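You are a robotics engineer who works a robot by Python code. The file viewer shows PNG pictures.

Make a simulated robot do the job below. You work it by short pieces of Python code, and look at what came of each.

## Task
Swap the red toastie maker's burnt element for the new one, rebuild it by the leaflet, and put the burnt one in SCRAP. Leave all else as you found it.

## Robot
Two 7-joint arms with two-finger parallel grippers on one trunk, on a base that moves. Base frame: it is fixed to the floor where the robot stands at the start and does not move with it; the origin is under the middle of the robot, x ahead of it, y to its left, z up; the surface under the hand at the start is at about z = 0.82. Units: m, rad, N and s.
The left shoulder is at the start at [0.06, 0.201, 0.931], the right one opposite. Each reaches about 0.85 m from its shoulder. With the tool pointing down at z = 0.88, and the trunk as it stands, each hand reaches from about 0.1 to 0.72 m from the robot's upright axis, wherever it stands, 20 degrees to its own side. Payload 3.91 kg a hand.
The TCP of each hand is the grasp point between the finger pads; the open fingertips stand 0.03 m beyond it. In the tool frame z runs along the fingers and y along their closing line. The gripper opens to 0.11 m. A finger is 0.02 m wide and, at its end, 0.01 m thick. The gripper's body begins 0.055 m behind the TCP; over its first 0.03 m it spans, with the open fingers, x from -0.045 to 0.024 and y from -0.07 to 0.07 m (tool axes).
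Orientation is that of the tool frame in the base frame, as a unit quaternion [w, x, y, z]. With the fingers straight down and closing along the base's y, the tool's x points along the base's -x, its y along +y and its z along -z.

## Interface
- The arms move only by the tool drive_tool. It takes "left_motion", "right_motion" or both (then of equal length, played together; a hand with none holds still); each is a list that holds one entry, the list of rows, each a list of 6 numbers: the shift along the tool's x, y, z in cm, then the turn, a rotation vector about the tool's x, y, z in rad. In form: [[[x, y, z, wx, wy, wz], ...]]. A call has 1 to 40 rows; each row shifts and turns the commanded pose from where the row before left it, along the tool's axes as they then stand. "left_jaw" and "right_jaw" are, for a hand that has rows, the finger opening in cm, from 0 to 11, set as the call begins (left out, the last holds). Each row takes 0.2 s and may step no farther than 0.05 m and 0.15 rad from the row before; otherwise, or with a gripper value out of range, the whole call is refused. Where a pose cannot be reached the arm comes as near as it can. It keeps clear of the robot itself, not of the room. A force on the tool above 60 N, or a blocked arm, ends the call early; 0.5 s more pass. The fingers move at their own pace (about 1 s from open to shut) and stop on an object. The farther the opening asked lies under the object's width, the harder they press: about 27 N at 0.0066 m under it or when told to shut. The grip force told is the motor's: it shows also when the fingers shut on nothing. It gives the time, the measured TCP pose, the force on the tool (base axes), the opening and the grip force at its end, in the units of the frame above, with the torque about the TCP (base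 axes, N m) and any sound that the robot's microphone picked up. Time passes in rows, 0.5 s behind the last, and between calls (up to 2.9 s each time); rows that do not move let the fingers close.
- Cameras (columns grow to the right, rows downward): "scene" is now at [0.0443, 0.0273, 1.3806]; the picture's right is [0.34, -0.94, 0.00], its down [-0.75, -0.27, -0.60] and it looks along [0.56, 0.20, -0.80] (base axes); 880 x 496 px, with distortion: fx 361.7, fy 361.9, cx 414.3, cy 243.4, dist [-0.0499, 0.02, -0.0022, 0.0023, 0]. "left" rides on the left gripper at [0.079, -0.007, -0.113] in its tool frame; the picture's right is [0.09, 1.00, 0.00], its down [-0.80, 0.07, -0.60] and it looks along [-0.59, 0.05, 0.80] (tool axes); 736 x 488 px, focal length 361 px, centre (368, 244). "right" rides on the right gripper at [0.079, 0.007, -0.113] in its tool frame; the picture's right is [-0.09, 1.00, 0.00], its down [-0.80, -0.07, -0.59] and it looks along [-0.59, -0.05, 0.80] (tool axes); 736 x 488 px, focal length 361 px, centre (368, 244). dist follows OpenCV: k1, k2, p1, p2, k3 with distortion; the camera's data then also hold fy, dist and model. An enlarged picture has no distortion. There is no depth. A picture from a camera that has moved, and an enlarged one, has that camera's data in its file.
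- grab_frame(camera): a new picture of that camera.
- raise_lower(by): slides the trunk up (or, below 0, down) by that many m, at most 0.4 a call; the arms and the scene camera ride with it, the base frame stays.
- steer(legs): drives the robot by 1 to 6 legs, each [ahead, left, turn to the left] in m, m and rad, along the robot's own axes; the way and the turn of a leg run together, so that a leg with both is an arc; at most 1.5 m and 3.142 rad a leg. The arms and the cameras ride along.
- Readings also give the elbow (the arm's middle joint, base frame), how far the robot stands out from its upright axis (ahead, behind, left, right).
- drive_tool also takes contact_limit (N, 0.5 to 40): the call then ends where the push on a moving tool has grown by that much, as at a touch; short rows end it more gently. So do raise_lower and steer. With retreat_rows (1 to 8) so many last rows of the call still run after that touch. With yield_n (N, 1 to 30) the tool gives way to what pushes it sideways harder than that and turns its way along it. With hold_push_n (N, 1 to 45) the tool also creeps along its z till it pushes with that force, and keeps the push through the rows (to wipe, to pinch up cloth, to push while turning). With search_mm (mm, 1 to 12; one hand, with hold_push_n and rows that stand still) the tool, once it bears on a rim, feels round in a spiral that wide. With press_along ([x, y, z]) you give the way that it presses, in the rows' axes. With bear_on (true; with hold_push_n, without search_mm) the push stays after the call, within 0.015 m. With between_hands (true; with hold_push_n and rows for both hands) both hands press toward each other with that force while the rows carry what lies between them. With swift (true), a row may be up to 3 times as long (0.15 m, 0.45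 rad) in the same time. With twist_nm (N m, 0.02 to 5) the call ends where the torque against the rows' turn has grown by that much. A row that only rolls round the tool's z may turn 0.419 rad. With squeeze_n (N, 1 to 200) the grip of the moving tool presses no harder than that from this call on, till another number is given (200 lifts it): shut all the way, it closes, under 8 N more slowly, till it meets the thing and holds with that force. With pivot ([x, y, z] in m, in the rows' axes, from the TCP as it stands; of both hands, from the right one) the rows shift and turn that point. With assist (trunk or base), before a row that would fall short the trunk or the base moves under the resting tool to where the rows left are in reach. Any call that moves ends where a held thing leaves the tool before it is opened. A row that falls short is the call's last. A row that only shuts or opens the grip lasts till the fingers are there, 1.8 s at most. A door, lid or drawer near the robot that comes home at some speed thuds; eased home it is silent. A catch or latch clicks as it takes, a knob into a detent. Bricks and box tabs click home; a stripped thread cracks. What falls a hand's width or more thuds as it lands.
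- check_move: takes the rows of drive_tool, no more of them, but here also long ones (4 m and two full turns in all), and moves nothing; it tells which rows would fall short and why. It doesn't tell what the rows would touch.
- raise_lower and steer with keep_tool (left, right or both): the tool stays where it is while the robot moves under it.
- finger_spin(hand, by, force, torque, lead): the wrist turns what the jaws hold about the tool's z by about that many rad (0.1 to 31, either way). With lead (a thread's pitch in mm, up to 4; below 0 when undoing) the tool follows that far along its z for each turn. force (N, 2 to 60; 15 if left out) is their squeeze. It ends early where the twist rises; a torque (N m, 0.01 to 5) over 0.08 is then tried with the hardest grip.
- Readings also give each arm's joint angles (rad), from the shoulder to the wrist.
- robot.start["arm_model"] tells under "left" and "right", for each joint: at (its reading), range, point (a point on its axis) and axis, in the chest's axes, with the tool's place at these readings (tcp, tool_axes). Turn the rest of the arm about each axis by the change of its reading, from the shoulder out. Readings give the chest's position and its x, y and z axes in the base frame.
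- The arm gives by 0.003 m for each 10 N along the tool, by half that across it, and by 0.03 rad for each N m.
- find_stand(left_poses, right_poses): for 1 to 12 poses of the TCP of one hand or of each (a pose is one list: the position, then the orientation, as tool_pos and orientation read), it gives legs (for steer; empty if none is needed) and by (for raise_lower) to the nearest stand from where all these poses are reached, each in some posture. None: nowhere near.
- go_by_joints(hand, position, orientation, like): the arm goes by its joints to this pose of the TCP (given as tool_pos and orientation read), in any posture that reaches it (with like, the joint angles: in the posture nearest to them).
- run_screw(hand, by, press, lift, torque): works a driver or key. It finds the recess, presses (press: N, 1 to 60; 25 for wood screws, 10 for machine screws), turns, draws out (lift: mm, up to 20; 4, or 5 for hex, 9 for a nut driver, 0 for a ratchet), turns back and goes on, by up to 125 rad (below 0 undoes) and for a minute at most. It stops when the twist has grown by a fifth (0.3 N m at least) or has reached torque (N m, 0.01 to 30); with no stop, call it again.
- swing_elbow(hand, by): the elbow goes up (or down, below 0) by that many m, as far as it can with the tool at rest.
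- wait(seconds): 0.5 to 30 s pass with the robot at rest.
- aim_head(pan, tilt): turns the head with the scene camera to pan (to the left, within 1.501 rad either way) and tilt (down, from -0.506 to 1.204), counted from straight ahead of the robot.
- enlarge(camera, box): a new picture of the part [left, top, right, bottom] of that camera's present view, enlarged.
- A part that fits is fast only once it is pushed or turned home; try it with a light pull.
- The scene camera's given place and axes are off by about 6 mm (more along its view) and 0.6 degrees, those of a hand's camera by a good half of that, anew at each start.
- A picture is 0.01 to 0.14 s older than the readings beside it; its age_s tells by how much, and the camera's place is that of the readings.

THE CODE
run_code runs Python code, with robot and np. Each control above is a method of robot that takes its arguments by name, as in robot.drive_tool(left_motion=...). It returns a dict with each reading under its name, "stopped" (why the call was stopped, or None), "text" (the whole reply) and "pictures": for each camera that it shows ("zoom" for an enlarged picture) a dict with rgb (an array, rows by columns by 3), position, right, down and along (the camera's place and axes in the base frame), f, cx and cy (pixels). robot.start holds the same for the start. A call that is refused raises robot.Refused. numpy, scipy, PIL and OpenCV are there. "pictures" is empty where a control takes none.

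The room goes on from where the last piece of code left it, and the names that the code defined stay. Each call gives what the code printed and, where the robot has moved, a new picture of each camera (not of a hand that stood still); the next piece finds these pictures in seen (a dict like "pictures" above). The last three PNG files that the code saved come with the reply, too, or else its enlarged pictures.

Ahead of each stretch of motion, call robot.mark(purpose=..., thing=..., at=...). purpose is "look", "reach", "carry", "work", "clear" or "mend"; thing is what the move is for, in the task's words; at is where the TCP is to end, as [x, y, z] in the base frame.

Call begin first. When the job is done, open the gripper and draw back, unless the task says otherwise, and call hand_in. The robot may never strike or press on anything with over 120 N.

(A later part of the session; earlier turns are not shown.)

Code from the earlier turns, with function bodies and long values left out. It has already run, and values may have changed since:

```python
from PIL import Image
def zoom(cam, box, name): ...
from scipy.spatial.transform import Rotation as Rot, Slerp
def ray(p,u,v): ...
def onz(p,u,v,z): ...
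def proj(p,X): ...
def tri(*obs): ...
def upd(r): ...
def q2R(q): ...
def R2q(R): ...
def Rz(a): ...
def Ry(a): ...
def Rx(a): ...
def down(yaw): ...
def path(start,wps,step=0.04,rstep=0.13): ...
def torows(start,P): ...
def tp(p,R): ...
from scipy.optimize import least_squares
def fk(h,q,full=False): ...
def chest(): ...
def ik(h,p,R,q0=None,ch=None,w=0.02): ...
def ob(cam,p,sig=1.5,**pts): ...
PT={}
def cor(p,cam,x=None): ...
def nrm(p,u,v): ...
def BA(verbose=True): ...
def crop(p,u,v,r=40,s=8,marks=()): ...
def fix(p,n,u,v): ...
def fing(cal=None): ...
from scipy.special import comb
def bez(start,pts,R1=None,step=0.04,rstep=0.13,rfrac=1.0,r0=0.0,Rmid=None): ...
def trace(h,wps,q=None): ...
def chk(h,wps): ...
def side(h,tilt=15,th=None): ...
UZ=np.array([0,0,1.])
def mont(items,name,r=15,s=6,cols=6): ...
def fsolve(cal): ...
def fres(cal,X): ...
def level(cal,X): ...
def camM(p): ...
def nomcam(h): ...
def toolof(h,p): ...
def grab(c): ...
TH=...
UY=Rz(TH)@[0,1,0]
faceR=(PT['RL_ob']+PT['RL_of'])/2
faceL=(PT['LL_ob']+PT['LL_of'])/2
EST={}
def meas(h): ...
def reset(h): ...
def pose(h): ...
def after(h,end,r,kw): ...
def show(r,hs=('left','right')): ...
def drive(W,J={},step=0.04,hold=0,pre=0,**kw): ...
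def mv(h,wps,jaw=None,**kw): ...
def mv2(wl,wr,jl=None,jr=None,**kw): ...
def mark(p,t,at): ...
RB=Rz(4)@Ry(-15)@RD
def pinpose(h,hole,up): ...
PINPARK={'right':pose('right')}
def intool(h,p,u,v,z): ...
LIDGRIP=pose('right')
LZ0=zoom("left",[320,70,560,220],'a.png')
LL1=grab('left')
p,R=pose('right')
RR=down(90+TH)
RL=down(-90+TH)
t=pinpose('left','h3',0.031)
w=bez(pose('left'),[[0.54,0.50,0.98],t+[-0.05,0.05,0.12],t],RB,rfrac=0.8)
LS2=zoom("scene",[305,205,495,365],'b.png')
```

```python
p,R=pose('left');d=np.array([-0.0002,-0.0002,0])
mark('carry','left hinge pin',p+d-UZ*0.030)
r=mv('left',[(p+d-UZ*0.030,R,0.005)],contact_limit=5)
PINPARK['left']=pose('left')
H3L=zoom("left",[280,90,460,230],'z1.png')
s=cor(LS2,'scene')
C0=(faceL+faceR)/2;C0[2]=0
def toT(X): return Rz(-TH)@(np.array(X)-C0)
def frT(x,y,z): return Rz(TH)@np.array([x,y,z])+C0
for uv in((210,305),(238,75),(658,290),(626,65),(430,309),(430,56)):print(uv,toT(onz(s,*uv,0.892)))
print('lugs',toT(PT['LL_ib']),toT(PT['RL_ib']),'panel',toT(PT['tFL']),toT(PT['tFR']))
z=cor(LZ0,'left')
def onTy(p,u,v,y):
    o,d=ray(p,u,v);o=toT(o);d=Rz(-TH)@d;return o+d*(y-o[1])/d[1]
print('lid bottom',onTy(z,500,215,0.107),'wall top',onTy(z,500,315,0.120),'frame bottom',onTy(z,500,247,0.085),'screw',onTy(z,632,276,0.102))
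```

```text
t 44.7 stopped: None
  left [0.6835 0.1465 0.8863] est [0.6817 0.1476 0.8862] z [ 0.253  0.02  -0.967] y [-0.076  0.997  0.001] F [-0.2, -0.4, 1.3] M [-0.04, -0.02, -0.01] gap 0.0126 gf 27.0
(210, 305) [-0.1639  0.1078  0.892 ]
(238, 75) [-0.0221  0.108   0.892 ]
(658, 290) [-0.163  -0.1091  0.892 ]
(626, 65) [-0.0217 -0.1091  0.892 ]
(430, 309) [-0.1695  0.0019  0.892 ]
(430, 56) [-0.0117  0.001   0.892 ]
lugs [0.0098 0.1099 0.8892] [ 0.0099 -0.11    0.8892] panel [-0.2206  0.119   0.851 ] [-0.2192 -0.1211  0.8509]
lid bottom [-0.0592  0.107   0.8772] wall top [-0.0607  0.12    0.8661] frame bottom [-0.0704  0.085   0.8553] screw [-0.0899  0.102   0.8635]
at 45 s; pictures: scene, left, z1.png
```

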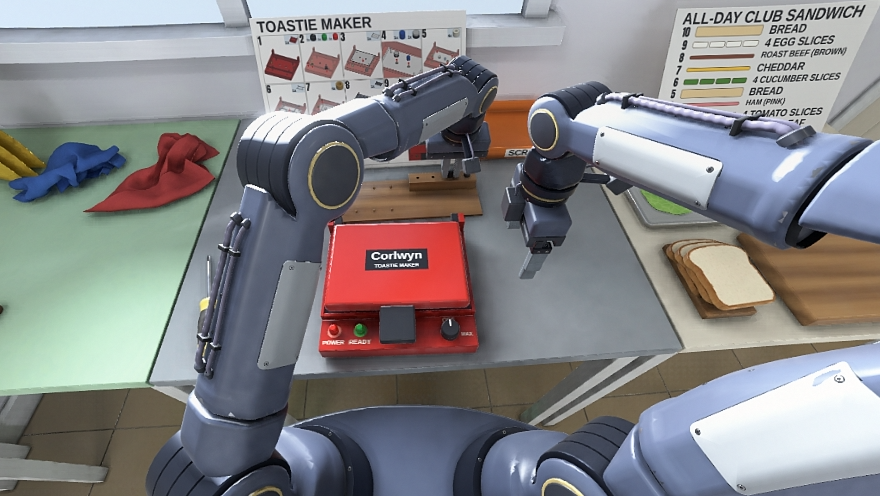

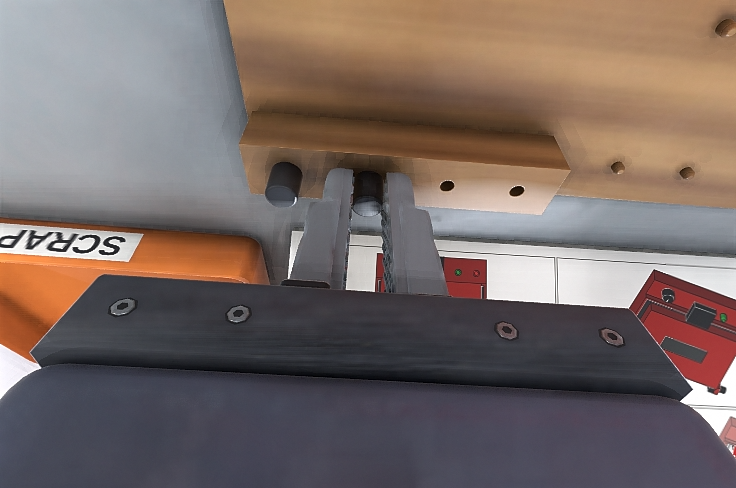

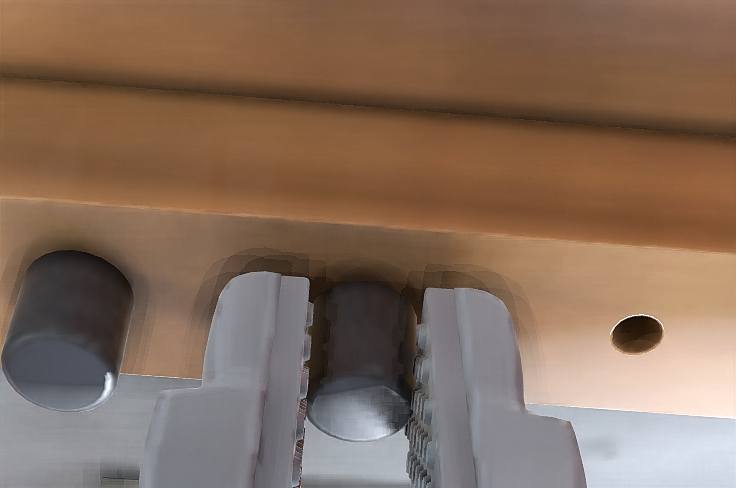

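```python
p,R=pose('left')
mark('clear','left hinge pin',p+UZ*0.035)
r=mv('left',[(p+UZ*0.035,R,0.018)],jaw=2.5,pre=3)
aL=frT(-0.092,0.123,0.9075);aR=frT(-0.092,-0.123,0.9075)
wl=bez(pose('left'),[[0.62,0.2,1.02],aL+[0.02,0.03,0.15],aL+UY*0.012+UZ*0.03],RL,rfrac=0.85)+[(aL,RL,0.015)]
n=len(path(pose('left'),wl))
wr=[(None,None)]*(n-6)+[(aR-UY*0.012+UZ*0.015,RR,0.017),(aR,RR,0.01)]
trace('left',wl)
mark('reach','lid',aL)
r=mv2(wl,wr,jl=8.5)
M1=zoom("scene",[285,205,515,365],'z1.png')
```

```text
t 46.6 stopped: None
  left [0.6806 0.1477 0.9224] est [0.6816 0.1476 0.9214] z [ 0.252  0.018 -0.968] y [-0.067  0.998  0.001] F [0.2, 0.1, 0.0] M [-0.01, -0.02, -0.01] gap 0.0246 gf 0.0
left end q [-0.15  0.19  0.21  1.99 -0.41  1.13 -0.96] worst 0
t 51.3 stopped: None
  left [0.445  0.373  0.9069] est [0.4434 0.3743 0.9074] z [-0.    -0.001 -1.   ] y [ 0.999  0.039 -0.001] F [-0.2, -0.2, -0.1] M [-0.01, 0.03, 0.01] gap 0.0851 gf 0.0
  right [0.4526 0.1284 0.9072] est [0.4527 0.1286 0.9075] z [-0.002 -0.001 -1.   ] y [-0.999 -0.037  0.002] F [-0.4, -0.6, -0.2] M [0.0, -0.01, -0.04] gap 0.0849 gf 0.0
at 51 s; pictures: scene, right, left, z1.png
```

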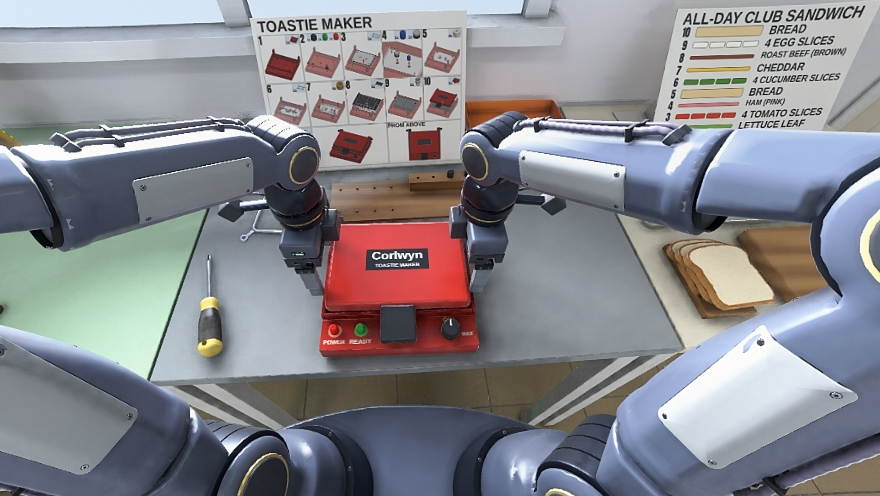

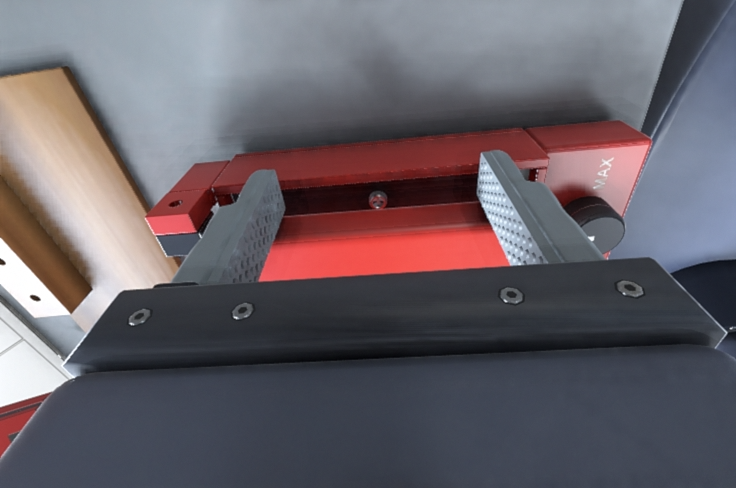

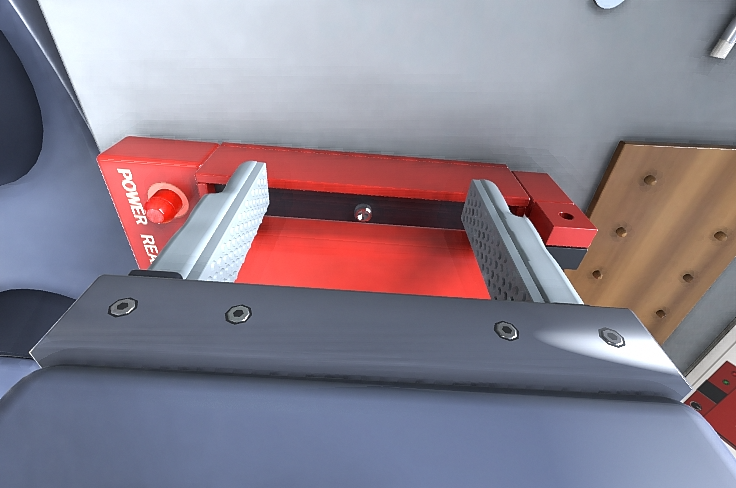

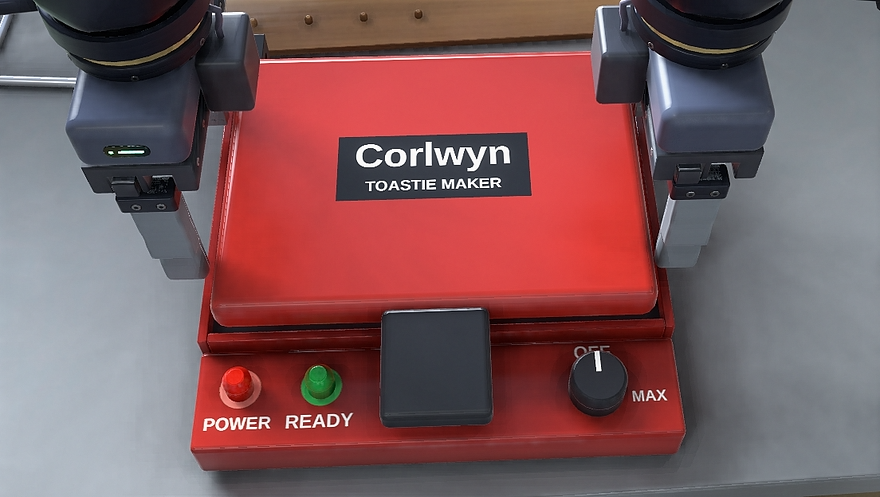

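```python
mark('reach','lid',frT(-0.092,-0.118,0.9075))
r=mv2([],[],hold=7,hold_push_n=18,between_hands=True)
print(toT(pose('left')[0]),toT(pose('right')[0]))
LIDREF={c:grab(c) for c in('left','right','scene')};LIDPOSE={h:pose(h) for h in EST}
LIDZ={'left':zoom("left",[470,140,640,290],'z1.png'),'right':zoom("right",[120,130,290,280],'z2.png'),'scene':zoom("scene",[305,205,495,365],'z3.png')}
```

```text
t 52.9 stopped: None
  left [0.4441 0.3676 0.907 ] est [0.4441 0.3676 0.907 ] z [-0.002  0.011 -1.   ] y [ 0.999  0.041 -0.002] F [0.5, 17.2, 2.6] M [0.15, -0.04, -0.12] gap 0.085 gf 0.0
  right [0.4522 0.1329 0.9079] est [0.4522 0.1329 0.9079] z [-0.003 -0.013 -1.   ] y [-0.999 -0.038  0.003] F [-0.2, -16.8, 0.9] M [-0.18, -0.05, 0.14] gap 0.085 gf 0.8
  >> left_mean force: [0.43, 14.49, 2.3]
  >> right_mean force: [-0.31, -15.23, 1.06]
[-0.0914  0.1161  0.907 ] [-0.0924 -0.1187  0.9079]
at 53 s; pictures: scene, right, left, z1.png, z2.png, z3.png
```

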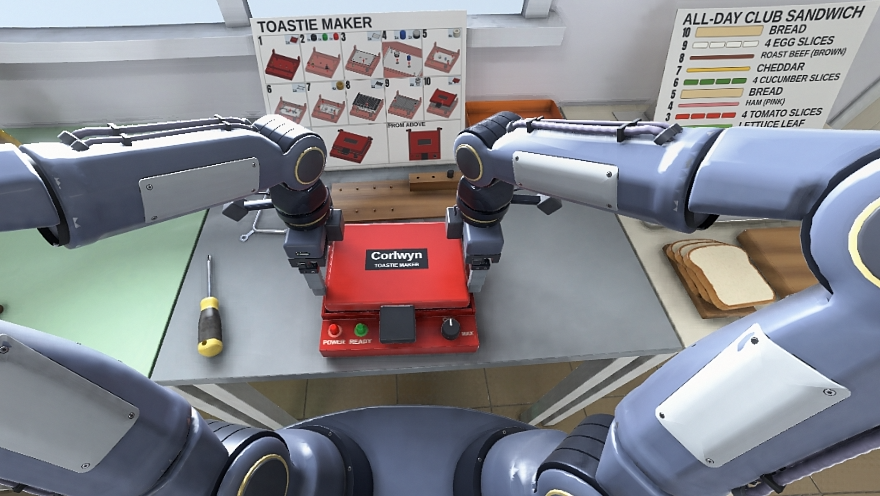

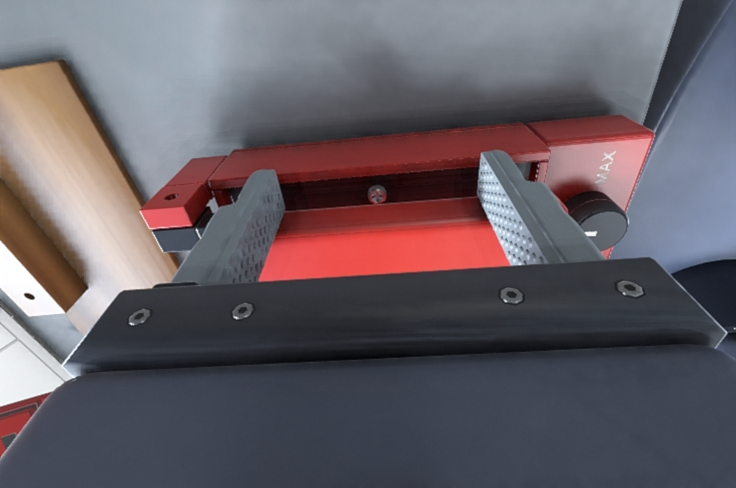

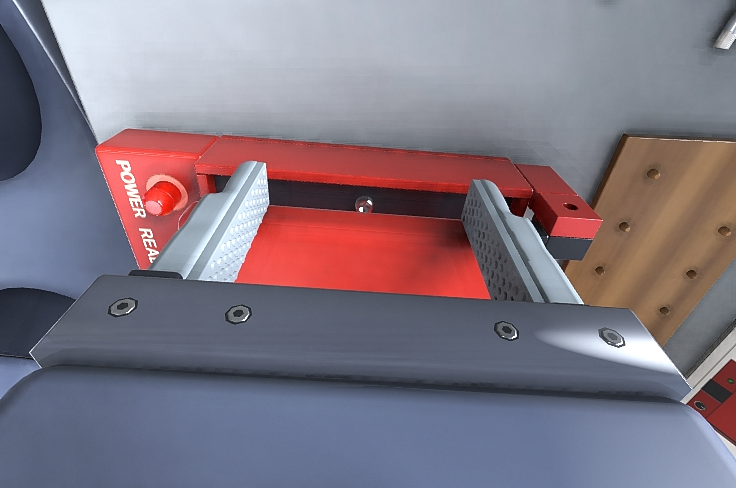

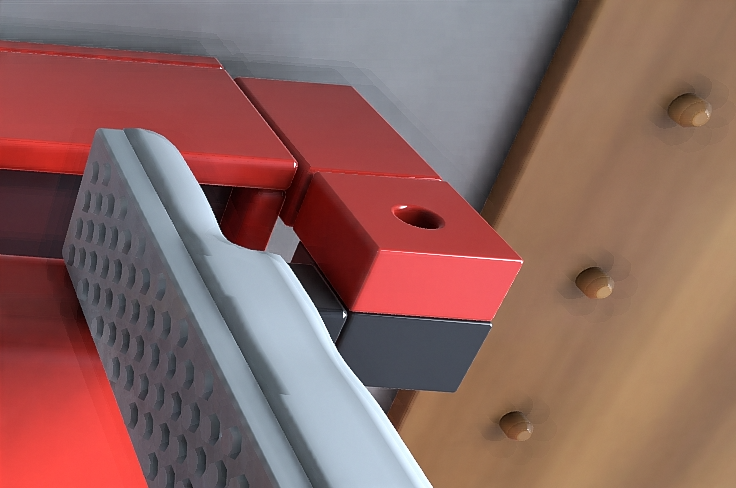

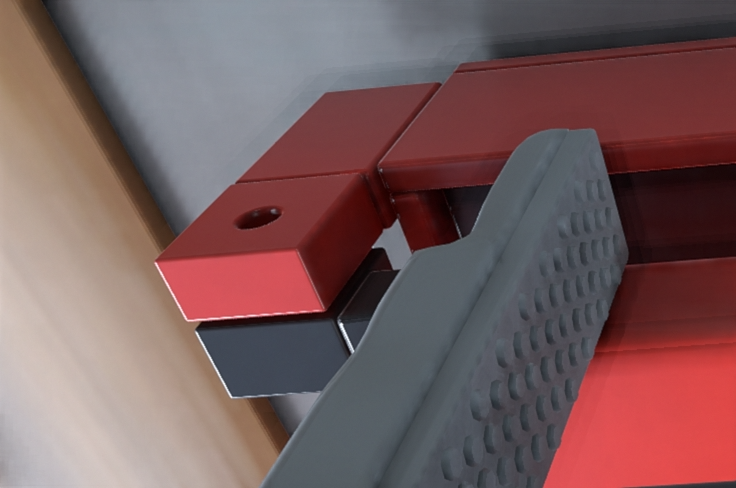

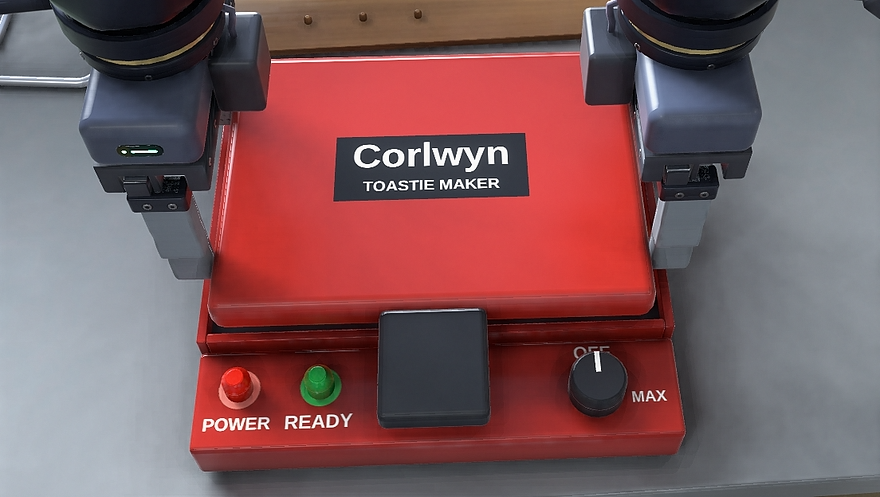

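```python
def carry2(ds,hold=0,F=18,**kw):
    a={}
    for h,R in(('left',RL),('right',RR)):
        a[h+'_motion']=[[[float(x) for x in R.T@np.array(d)*100]+[0.,0.,0.] for d in ds]+[[0.]*6]*hold]
    r=upd(robot.drive_tool(**a,hold_push_n=F,between_hands=True,**kw))
    for h,R in(('left',RL),('right',RR)): reset(h);EST[h]=(EST[h][0],R)
    show(r);return r
mark('carry','lid',pose('right')[0]+UZ*0.04)
r=carry2([UZ*d for d in(0.003,0.005,0.007,0.008,0.009,0.008)],hold=2)
zoom("scene",[305,195,495,365],'z1.png');
```

```text
t 54.9 stopped: None
  left [0.4445 0.3681 0.9446] est [0.4445 0.3681 0.9446] z [-0.003  0.016 -1.   ] y [ 0.999  0.04  -0.002] F [0.5, 17.7, -3.3] M [0.28, -0.1, -0.05] gap 0.085 gf 0.0
  right [0.4519 0.1334 0.9455] est [0.4519 0.1334 0.9455] z [-0.004 -0.015 -1.   ] y [-0.999 -0.039  0.004] F [1.2, -19.2, -2.8] M [-0.25, 0.04, 0.2] gap 0.085 gf 0.7
  >> left_mean force: [-0.2, 18.55, -3.12]
  >> right_mean force: [0.25, -18.23, -3.17]
at 55 s; pictures: scene, right, left, z1.png
```

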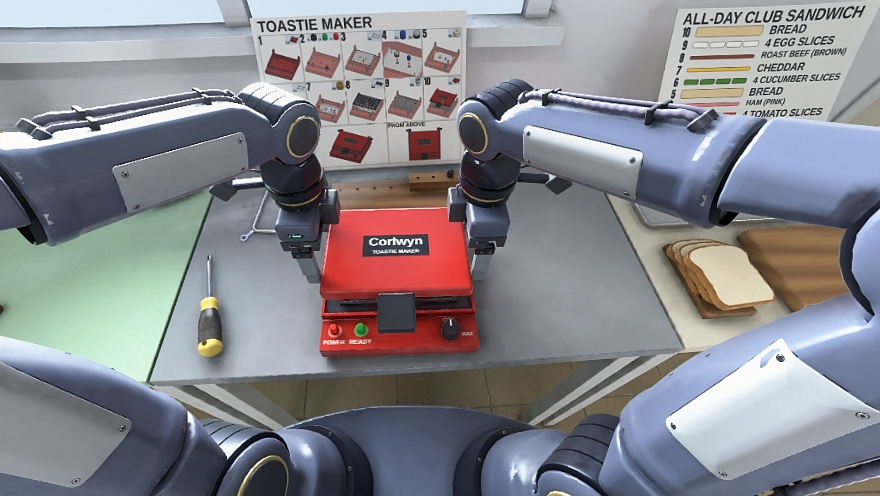

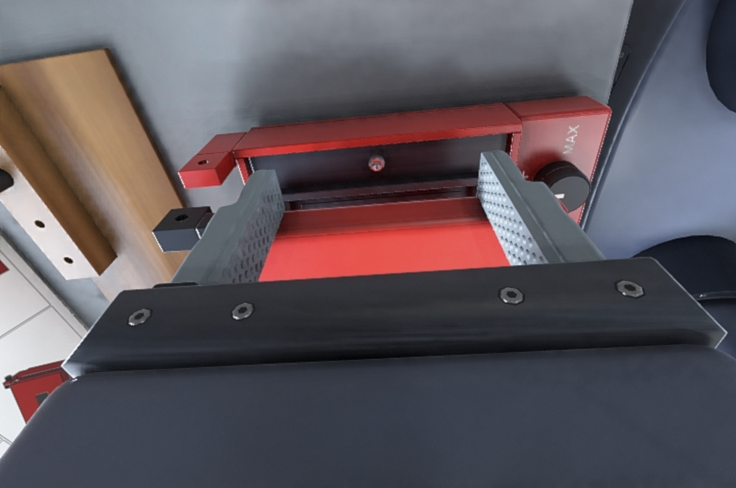

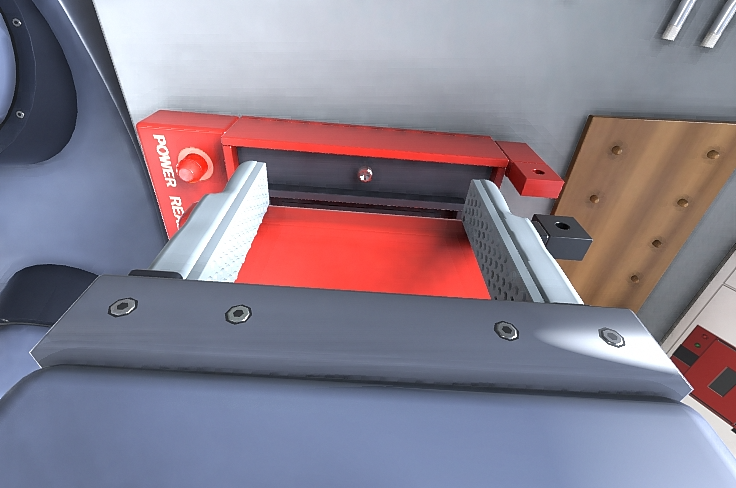

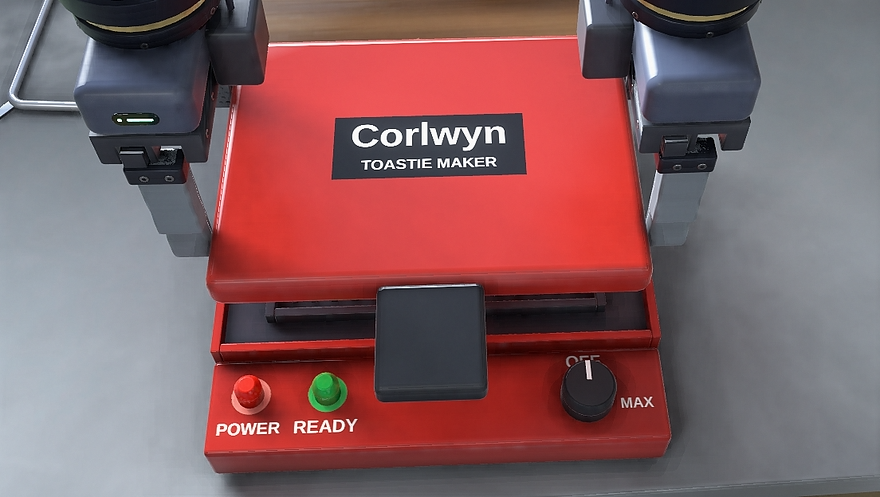

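```python
p0=(pose('left')[0]+pose('right')[0])/2;print(p0)
LIDMID=(LIDPOSE['left'][0]+LIDPOSE['right'][0])/2
end=np.array([0.478,-0.05,LIDMID[2]-0.042])
def ease(pts,vmax=0.03,acc=0.008):
    pts=np.array(pts);L=np.r_[0,np.cumsum(np.linalg.norm(np.diff(pts,axis=0),axis=1))];s=[0.];v=0
    while s[-1]<L[-1]-1e-6:
        rem=L[-1]-s[-1];v=min(vmax,v+acc,max(np.sqrt(2*acc*rem)-acc/2,acc/2));s.append(min(L[-1],s[-1]+v))
    return np.array([[np.interp(x,L,pts[:,j]) for j in range(3)] for x in s])
def bpts(C,n=40):
    C=np.array(C,float);k=len(C)-1;t=np.linspace(0,1,n)
    return sum(comb(k,i)*((1-t)**(k-i)*t**i)[:,None]*C[i] for i in range(k+1))
m=np.array([0.474,0.0,p0[2]+0.003])
P=ease(list(bpts([p0,m]))+list(bpts([m,[0.478,-0.05,m[2]],end]))[1:])
print(len(P))
mark('carry','lid',end-UY*0.118)
r=carry2(np.diff(P,axis=0),hold=2)
```

```text
[0.4482 0.2508 0.9451]
17
t 58.6 stopped: stopped in row 17 (left hand): the force on the tool passed its limit at 77 N (the readings are from after the stop); the commanded pose is now the measured one
  left [0.4768 0.0182 0.8871] est [0.4768 0.0182 0.8871] z [-0.008  0.004 -1.   ] y [ 0.999  0.037 -0.008] F [1.3, 0.2, 2.1] M [0.01, -0.03, -0.01] gap 0.0853 gf 0.0
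  right [ 0.4816 -0.1206  0.869 ] est [ 0.4816 -0.1206  0.869 ] z [ 0.003  0.004 -1.   ] y [-0.999 -0.038 -0.003] F [-0.3, 0.2, 0.3] M [0.01, -0.03, 0.02] gap 0.0849 gf 0.0
  >> stops so far: 1, the hardest at 77 N
  >> stopped in row 17 (left hand): the force on the tool passed its limit at 77 N (the readings are from after the stop); the commanded pose is now the measured one
at 59 s; hardest force stop 77 N; pictures: scene, right, left
```

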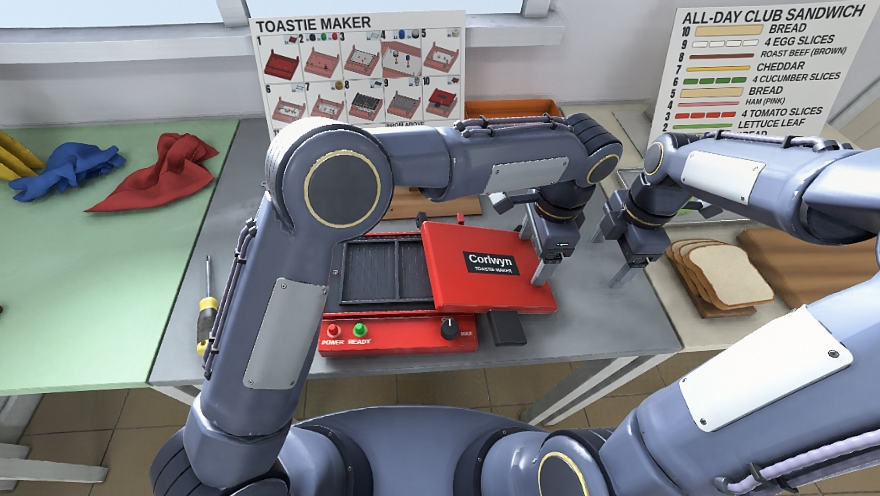

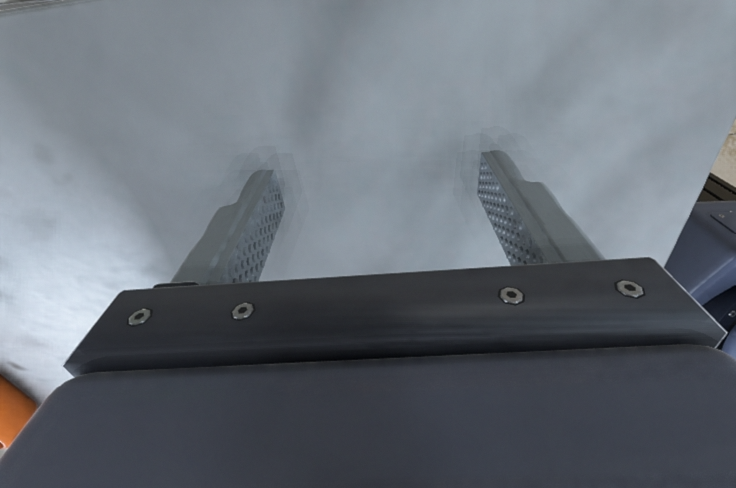

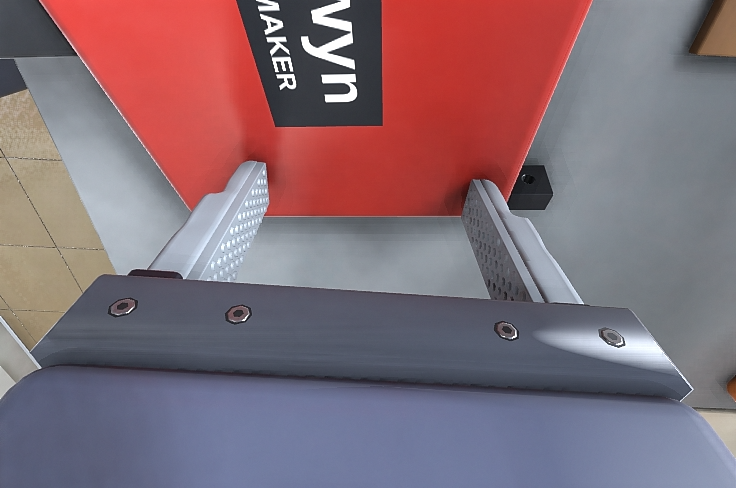

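```python
N1=zoom("scene",[400,200,580,360],'z1.png');N2=zoom("scene",[305,205,495,365],'z2.png');NL=grab('left')
print(r['text'])
```

```text
t: 58.6
left_tool_pos: [0.4757, 0.0189, 0.8869]
left_orientation: [-0.005, 0.694, 0.72, -0.001]
left_ft_force: [1.3, 0.2, 2.1]
left_moment: [0.01, -0.03, -0.01]
left_finger_gap: 0.0853
left_finger_force: 0.0
left_joint angles: [-0.754, 1.03, 0.312, 1.124, -0.473, 1.353, -0.386]
left_elbow: [0.3497, 0.297, 1.1622]
right_tool_pos: [0.4821, -0.1211, 0.8684]
right_orientation: [-0.002, 0.721, -0.693, 0.0]
right_ft_force: [-0.3, 0.2, 0.3]
right_moment: [0.01, -0.03, 0.02]
right_finger_gap: 0.0849
right_finger_force: 0.0
right_joint angles: [-0.084, 0.236, -0.377, 1.838, -0.295, 1.002, -1.744]
right_elbow: [0.2184, -0.0873, 1.2429]
left joints allow a turn about the tool's z of: [2.793, -2.967]
right joints allow a turn about the tool's z of: [5.585, -1.396]
trunk travel left (down, up): [-0.376, 0.214]
robot x, y, heading: [0.0811, 0.2202, -0.005]
stands out: [0.46, 0.287, 0.298, 0.446]
chest position: [0.0808, 0.221, 0.9309]
chest axes: [[1.0, -0.002, -0.0017], [0.002, 1.0, 0.0013], [0.0017, -0.0014, 1.0]]
head pan, tilt: [0.0, 0.93]
stops so far: 1, the hardest at 77 N
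stopped in row 17 (left hand): the force on the tool passed its limit at 77 N (the readings are from after the stop); the commanded pose is now the measured one
at 59 s; pictures: z1.png, z2.png
```

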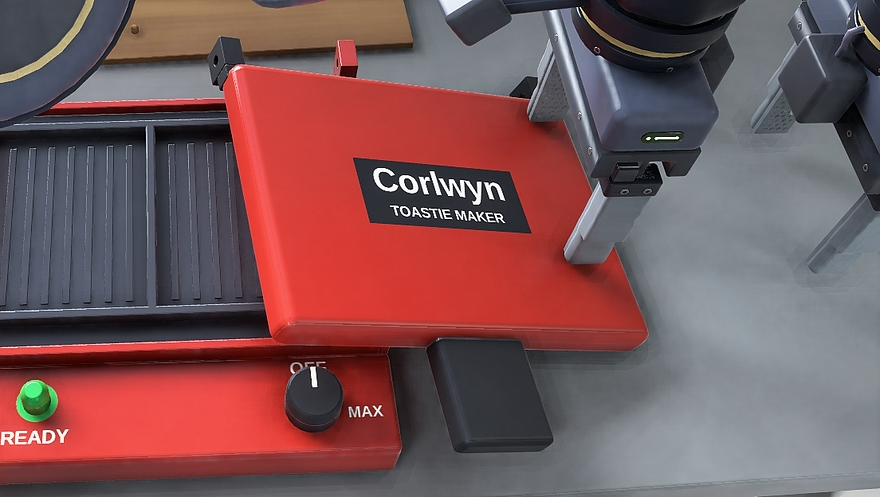

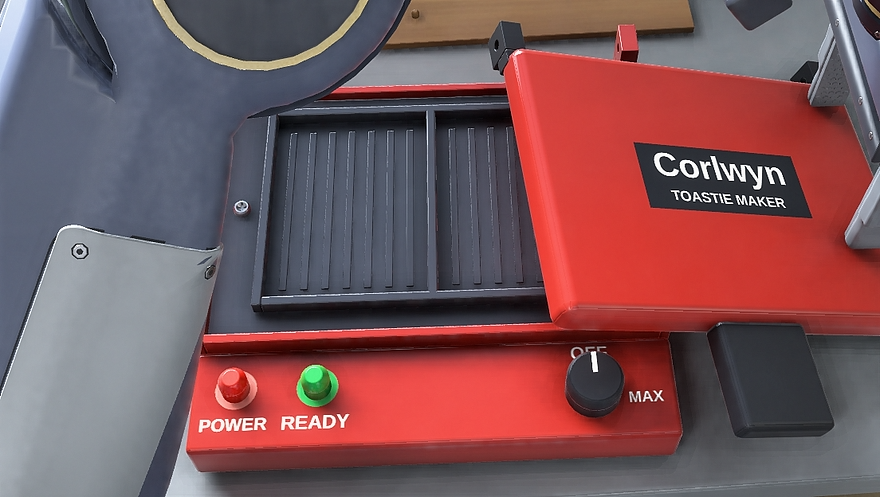

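```python
s=cor(LS2,'scene')
LM={n:toT(onz(s,*uv,z)) for n,(uv,z) in dict(BL=((339,138),.897),BR=((527,133),.897),FR=((531,196),.897),FL=((335,201),.897),hL=((381,417),.892),hR=((492,414),.892),hbL=((383,312),.892),hbR=((488,310),.892),kb=((243,35),.889),kib=((264,34),.889)).items()}
for n in LM:print(n,LM[n])
mont([(n,LS2,*proj(s,frT(*LM[n]))) for n in LM]+[('BL',N1,353,158),('BR',N1,513,171),('FR',N1,531,233),('FL',N1,370,223),('hL',N1,452,447),('hR',N1,553,440),('hbL',N1,431,342),('hbR',N1,521,341),('kb',N1,220,37),('kib',N1,240,39),('FR',NL,274,127),('BR',NL,383,125)],'z1.png',r=10,s=8)
def fitrigid(model,obs,x0=None):
    def f(x):
        R=Rot.from_rotvec(x[3:]).as_matrix();o=[]
        for p,n,u,v in obs:
            X=R@model[n]+x[:3];o+=list((proj(p,X)-[u,v])/p['f']*np.linalg.norm(X-p['position']))
        return np.array(o)*1000
    s=least_squares(f,np.zeros(6) if x0 is None else x0,loss='soft_l1');print('res mm',f(s.x).round(1))
    return s.x[:3],Rot.from_rotvec(s.x[3:]).as_matrix()
LC=np.array([-0.092,0,0.886]);LMc={n:LM[n]-LC for n in LM}
n1,nl=cor(N1,'scene'),cor(NL,'left')
c,RLID=fitrigid(LMc,[(n1,'BL',353,158),(n1,'BR',513,171),(n1,'FR',531,233),(n1,'FL',370,223),(n1,'hL',452,447),(n1,'hR',553,440),(n1,'hbL',431,342),(n1,'hbR',521,341),(n1,'kb',220,37),(n1,'kib',240,39),(nl,'FR',274,127),(nl,'BR',383,125)],np.array([.45,.1,.86,.3,0,0]))
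print(c,Rot.from_matrix(RLID).as_euler('xyz',degrees=True))
for q in([-.078,.108,-.011],[.08,.108,-.011],[-.078,-.108,-.011],[.08,-.108,-.011]):print(c+RLID@q)
```

```text
BL [-0.0706  0.0493  0.897 ]
BR [-0.0705 -0.0503  0.897 ]
FR [-0.1101 -0.0501  0.897 ]
FL [-0.1099  0.0496  0.897 ]
hL [-0.2227  0.0244  0.892 ]
hR [-0.2229 -0.0258  0.892 ]
hbL [-0.1704  0.0245  0.892 ]
hbR [-0.171  -0.0259  0.892 ]
kb [0.0099 0.1087 0.889 ]
kib [0.0103 0.0967 0.889 ]
res mm [-0.8  0.5  0.1 -1.   1.1 -0.5 -2.1  0.7  3.6 -1.  -1.2  1.6  0.9 -1.2 -0.   0.3  0.4  0.1  0.5 -0.1  0.2 -2.  -0.5 -0.2]
[0.4504 0.0991 0.8708] [17.1749 -3.6508  7.3281]
[0.3583 0.1945 0.8871]
[0.5146 0.2146 0.8972]
[ 0.3886 -0.0097  0.8235]
[0.545  0.0105 0.8335]
at 59 s; pictures: z1.png
```

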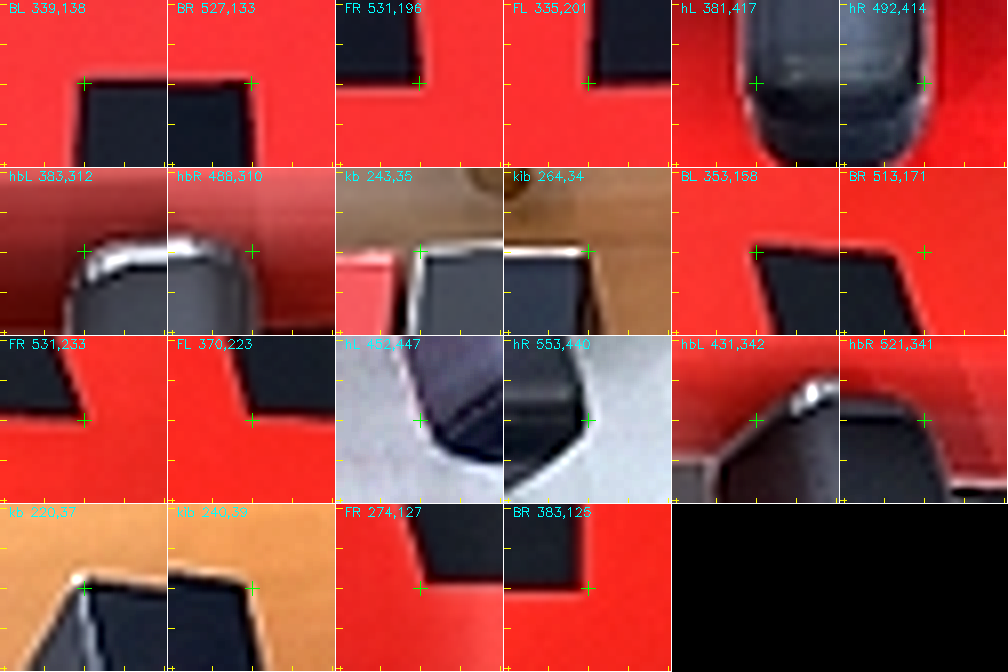

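```python
RL2=RLID@down(-90);RR2=RLID@down(90)
aL=c+RLID@[0,0.124,0.0245];aR=c+RLID@[0,-0.124,0.0255];n=RLID[:,2];print(aL,aR)
p,R=pose('left')
wl=bez((p,R),[p+[0,-0.005,0.09],aL+n*0.09+RLID[:,1]*0.02,aL+n*0.025+RLID[:,1]*0.008],RL2,r0=0.15,rfrac=0.9,step=0.035)+[(aL,RL2,0.013)]
k=len(path(pose('left'),wl))
wr=[(None,None)]*(k-6)+[(aR-RLID[:,1]*0.02+n*0.008,RR2,0.025),(aR,RR2,0.011)]
trace('left',wl);trace('right',wr)
mark('mend','lid',aL)
r=mv2(wl,wr,jl=8.5,jr=8.5)
M1=zoom("scene",[380,190,600,360],'z1.png')
```

```text
[0.4324 0.2089 0.9307] [ 0.4672 -0.0258  0.8585]
left end q [-0.68  0.6   0.24  1.65 -0.54  1.48 -0.32] worst 0
right end q [-0.06  0.22 -0.26  1.96  0.02  0.93 -1.92] worst 0
t 62.1 stopped: None
  left [0.4321 0.2117 0.9302] est [0.4322 0.2103 0.9304] z [ 0.016  0.303 -0.953] y [0.99  0.128 0.058] F [0.2, 0.0, -0.1] M [-0.01, 0.0, 0.02] gap 0.0851 gf 0.0
  right [ 0.4665 -0.0237  0.8578] est [ 0.4669 -0.0247  0.8582] z [ 0.028  0.301 -0.953] y [-0.99  -0.126 -0.068] F [0.5, 0.1, -0.4] M [-0.01, -0.02, 0.0] gap 0.0849 gf 0.0
  >> stops so far: 1, the hardest at 77 N
at 62 s; pictures: scene, right, left, z1.png
```

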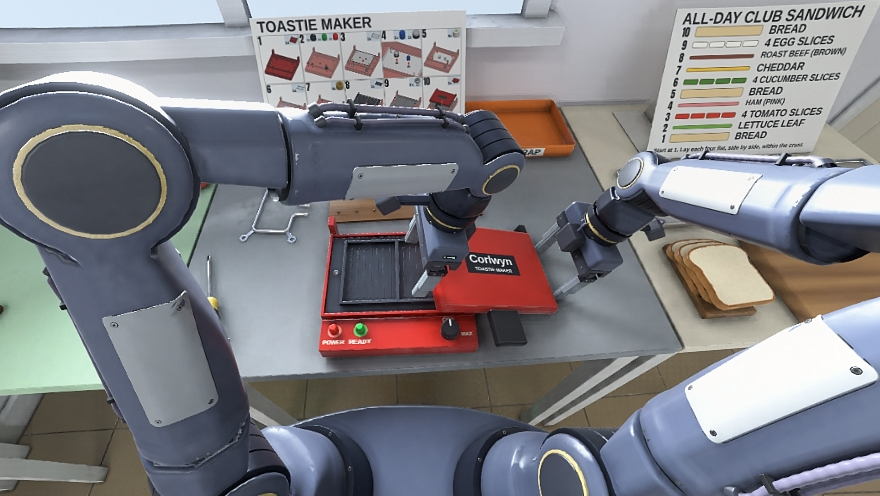

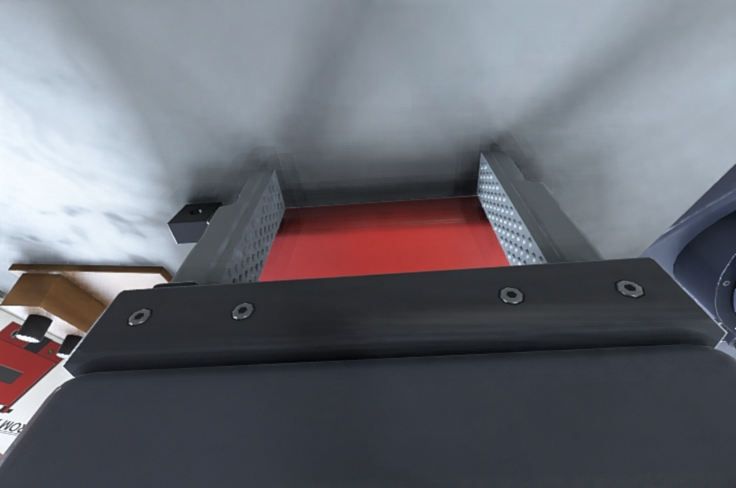

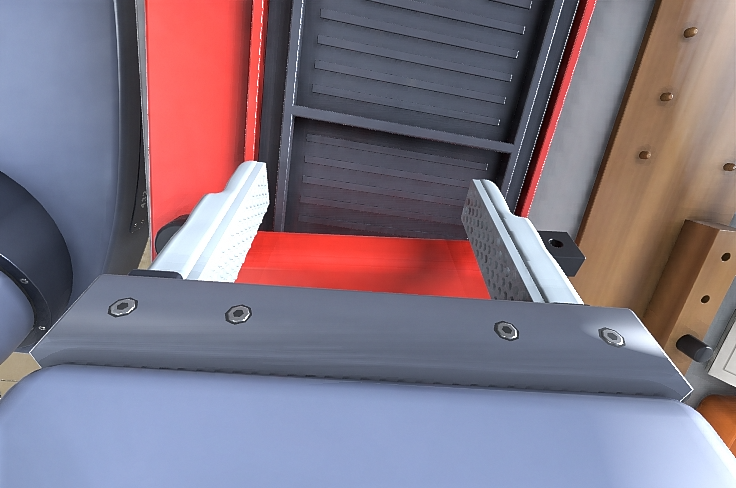

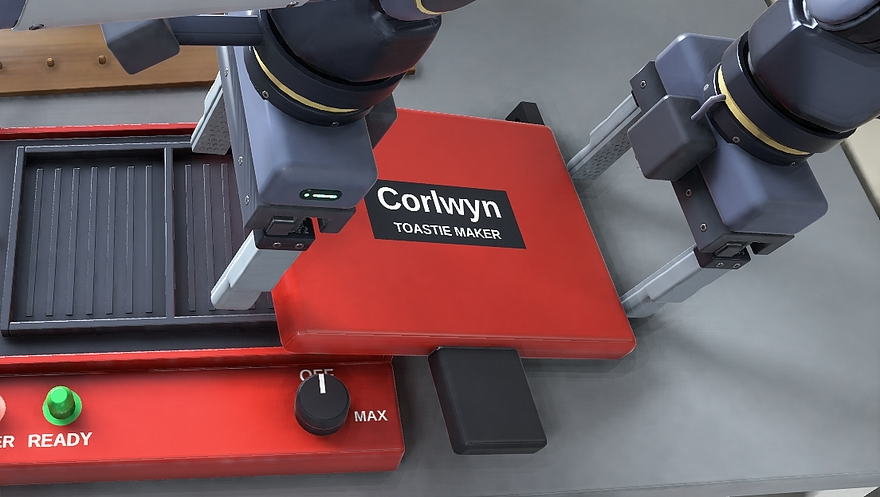

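```python
O1=zoom("left",[470,170,640,320],'z1.png');O2=zoom("right",[120,130,290,280],'z2.png')
```

```text
at 62 s; pictures: z1.png, z2.png
```

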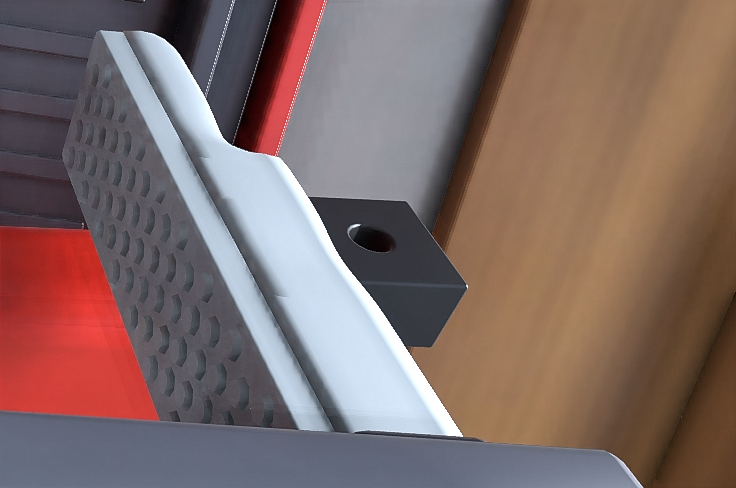

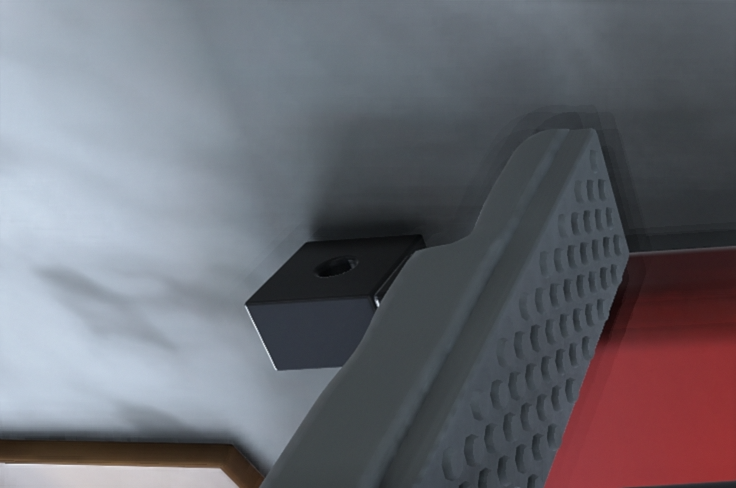

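```python
LM.update(kb=np.array([0.010,0.109,0.889]),kib=np.array([0.010,0.0965,0.889]),kbb=np.array([0.010,0.109,0.869]),kh=np.array([0,0.109,0.879]),
          rb=np.array([0.010,-0.109,0.889]),rib=np.array([0.010,-0.0965,0.889]),rbb=np.array([0.010,-0.109,0.869]),rh=np.array([0,-0.109,0.879]))
LMc={n:LM[n]-LC for n in LM}
o1,o2,m1=cor(O1,'left'),cor(O2,'right'),cor(M1,'scene')
c2,RLID2=fitrigid(LMc,[(n1,'BL',353,158),(n1,'BR',510,171),(n1,'FR',531,233),(n1,'FL',370,223),(n1,'hL',453,446),(n1,'hR',553,440),(n1,'kb',220,36),(n1,'kib',240,38),(nl,'FR',274,127),(nl,'BR',383,125),
  (o1,'kb',468,288),(o1,'kib',430,347),(o1,'kbb',407,201),(o1,'kh',372,238),(o2,'rb',245,304),(o2,'rib',276,371),(o2,'rbb',305,242),(o2,'rh',337,266)],np.r_[c,Rot.from_matrix(RLID).as_rotvec()])
print(c2,Rot.from_matrix(RLID2).as_euler('xyz',degrees=True))
for h,O in(('left',O1),('right',O2)):
    print(h,RLID2.T@(toolof(h,O)[0]-c2),RLID2.T@(pose(h)[0]-c2))
```

```text
res mm [ 0.7  0.1  1.4  1.   1.   1.  -0.3  0.   5.4 -1.1  0.3  1.8  1.5 -0.4  1.9  0.  -0.2 -2.5 -1.3 -1.1  0.9 -1.6  0.6 -0.6  0.6 -1.4  0.4 -1.4 -0.8
 -0.  -0.3  0.6 -0.3 -0.8 -0.1 -0.1]
[0.4495 0.0987 0.8708] [19.4391 -2.5201  7.5863]
left [0.0005 0.1266 0.0179] [0.0003 0.1263 0.0187]
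right [ 0.0006 -0.1198  0.0288] [ 0.0004 -0.1218  0.0296]
at 62 s; pictures: none, as the robot has not moved
```

```python
RL2=RLID2@down(-90);RR2=RLID2@down(90)
aL=c2+RLID2@[0,0.1192,0.024];aR=c2+RLID2@[0,-0.1200,0.0275]
mark('mend','lid',aL)
r=mv2([(aL,RL2,0.005)],[(aR,RR2,0.005)])
r=mv2([],[],hold=7,hold_push_n=30,between_hands=True)
LID=[c2.copy(),RLID2.copy()]
HREL={h:(RLID2.T@(pose(h)[0]-c2),down(-90 if h=='left' else 90)) for h in EST};print(HREL['left'][0],HREL['right'][0])
def lidmove(poses,hold=2,F=30,**kw):
    a={}
    for h in('left','right'):
        t,Rr=HREL[h];seq=[(c+R@t,R@Rr) for c,R in [tuple(LID)]+poses]
        a[h+'_motion']=[torows(seq[0],seq[1:])+[[0.]*6]*hold]
    r=upd(robot.drive_tool(**a,hold_push_n=F,between_hands=True,**kw))
    LID[:]=poses[-1]
    for h in('left','right'): reset(h);EST[h]=(EST[h][0],LID[1]@HREL[h][1])
    show(r);print('mid in lid frame',[LID[1].T@(pose(h)[0]-LID[0]) for h in('left','right')]);return r
r=lidmove([(c2+UZ*z,RLID2) for z in(0.002,0.005,0.008)])
```

```text
t 62.9 stopped: None
  left [0.4332 0.2034 0.9326] est [0.4331 0.2024 0.9329] z [-0.003  0.336 -0.942] y [0.99  0.136 0.045] F [-0.5, 0.1, -0.3] M [-0.02, -0.01, 0.0] gap 0.0851 gf 0.0
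  right [ 0.4674 -0.0216  0.8561] est [ 0.4666 -0.0222  0.8566] z [-0.     0.334 -0.943] y [-0.99  -0.132 -0.047] F [0.2, -1.5, -1.0] M [-0.01, -0.04, 0.05] gap 0.0846 gf 0.1
  >> stops so far: 1, the hardest at 77 N
t 64.4 stopped: None
  left [0.4347 0.2007 0.9328] est [0.4347 0.2007 0.9328] z [-0.007  0.36  -0.933] y [0.991 0.13  0.043] F [-7.1, 28.0, 13.4] M [0.36, 0.01, -0.28] gap 0.0851 gf 0.6
  right [ 0.4646 -0.0199  0.8569] est [ 0.4646 -0.0199  0.8569] z [ 0.001  0.308 -0.951] y [-0.991 -0.13  -0.043] F [3.9, -28.0, -10.7] M [-0.52, -0.01, 0.08] gap 0.0849 gf 0.2
  >> left_mean force: [-4.65, 21.57, 10.64]
  >> right_mean force: [3.2, -22.64, -8.59]
  >> stops so far: 1, the hardest at 77 N
[0.0015 0.1178 0.0242] [-0.0013 -0.1173  0.0268]
t 65.6 stopped: None
  left [0.435  0.2016 0.9381] est [0.435  0.2016 0.9381] z [-0.008  0.363 -0.932] y [0.99  0.132 0.043] F [-3.9, 29.5, 7.0] M [0.44, 0.01, -0.33] gap 0.0851 gf 0.3
  right [ 0.4659 -0.0201  0.8643] est [ 0.4659 -0.0201  0.8643] z [ 0.001  0.307 -0.952] y [-0.991 -0.13  -0.043] F [4.7, -29.5, -13.0] M [-0.61, 0.0, 0.15] gap 0.0849 gf 0.1
  >> left_mean force: [-4.53, 28.15, 6.88]
  >> right_mean force: [4.29, -27.99, -13.24]
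  >> stops so far: 1, the hardest at 77 N
mid in lid frame [array([0.0019, 0.1177, 0.0213]), array([-0.0001, -0.1179,  0.0262])]
at 66 s; pictures: scene, right, left
```

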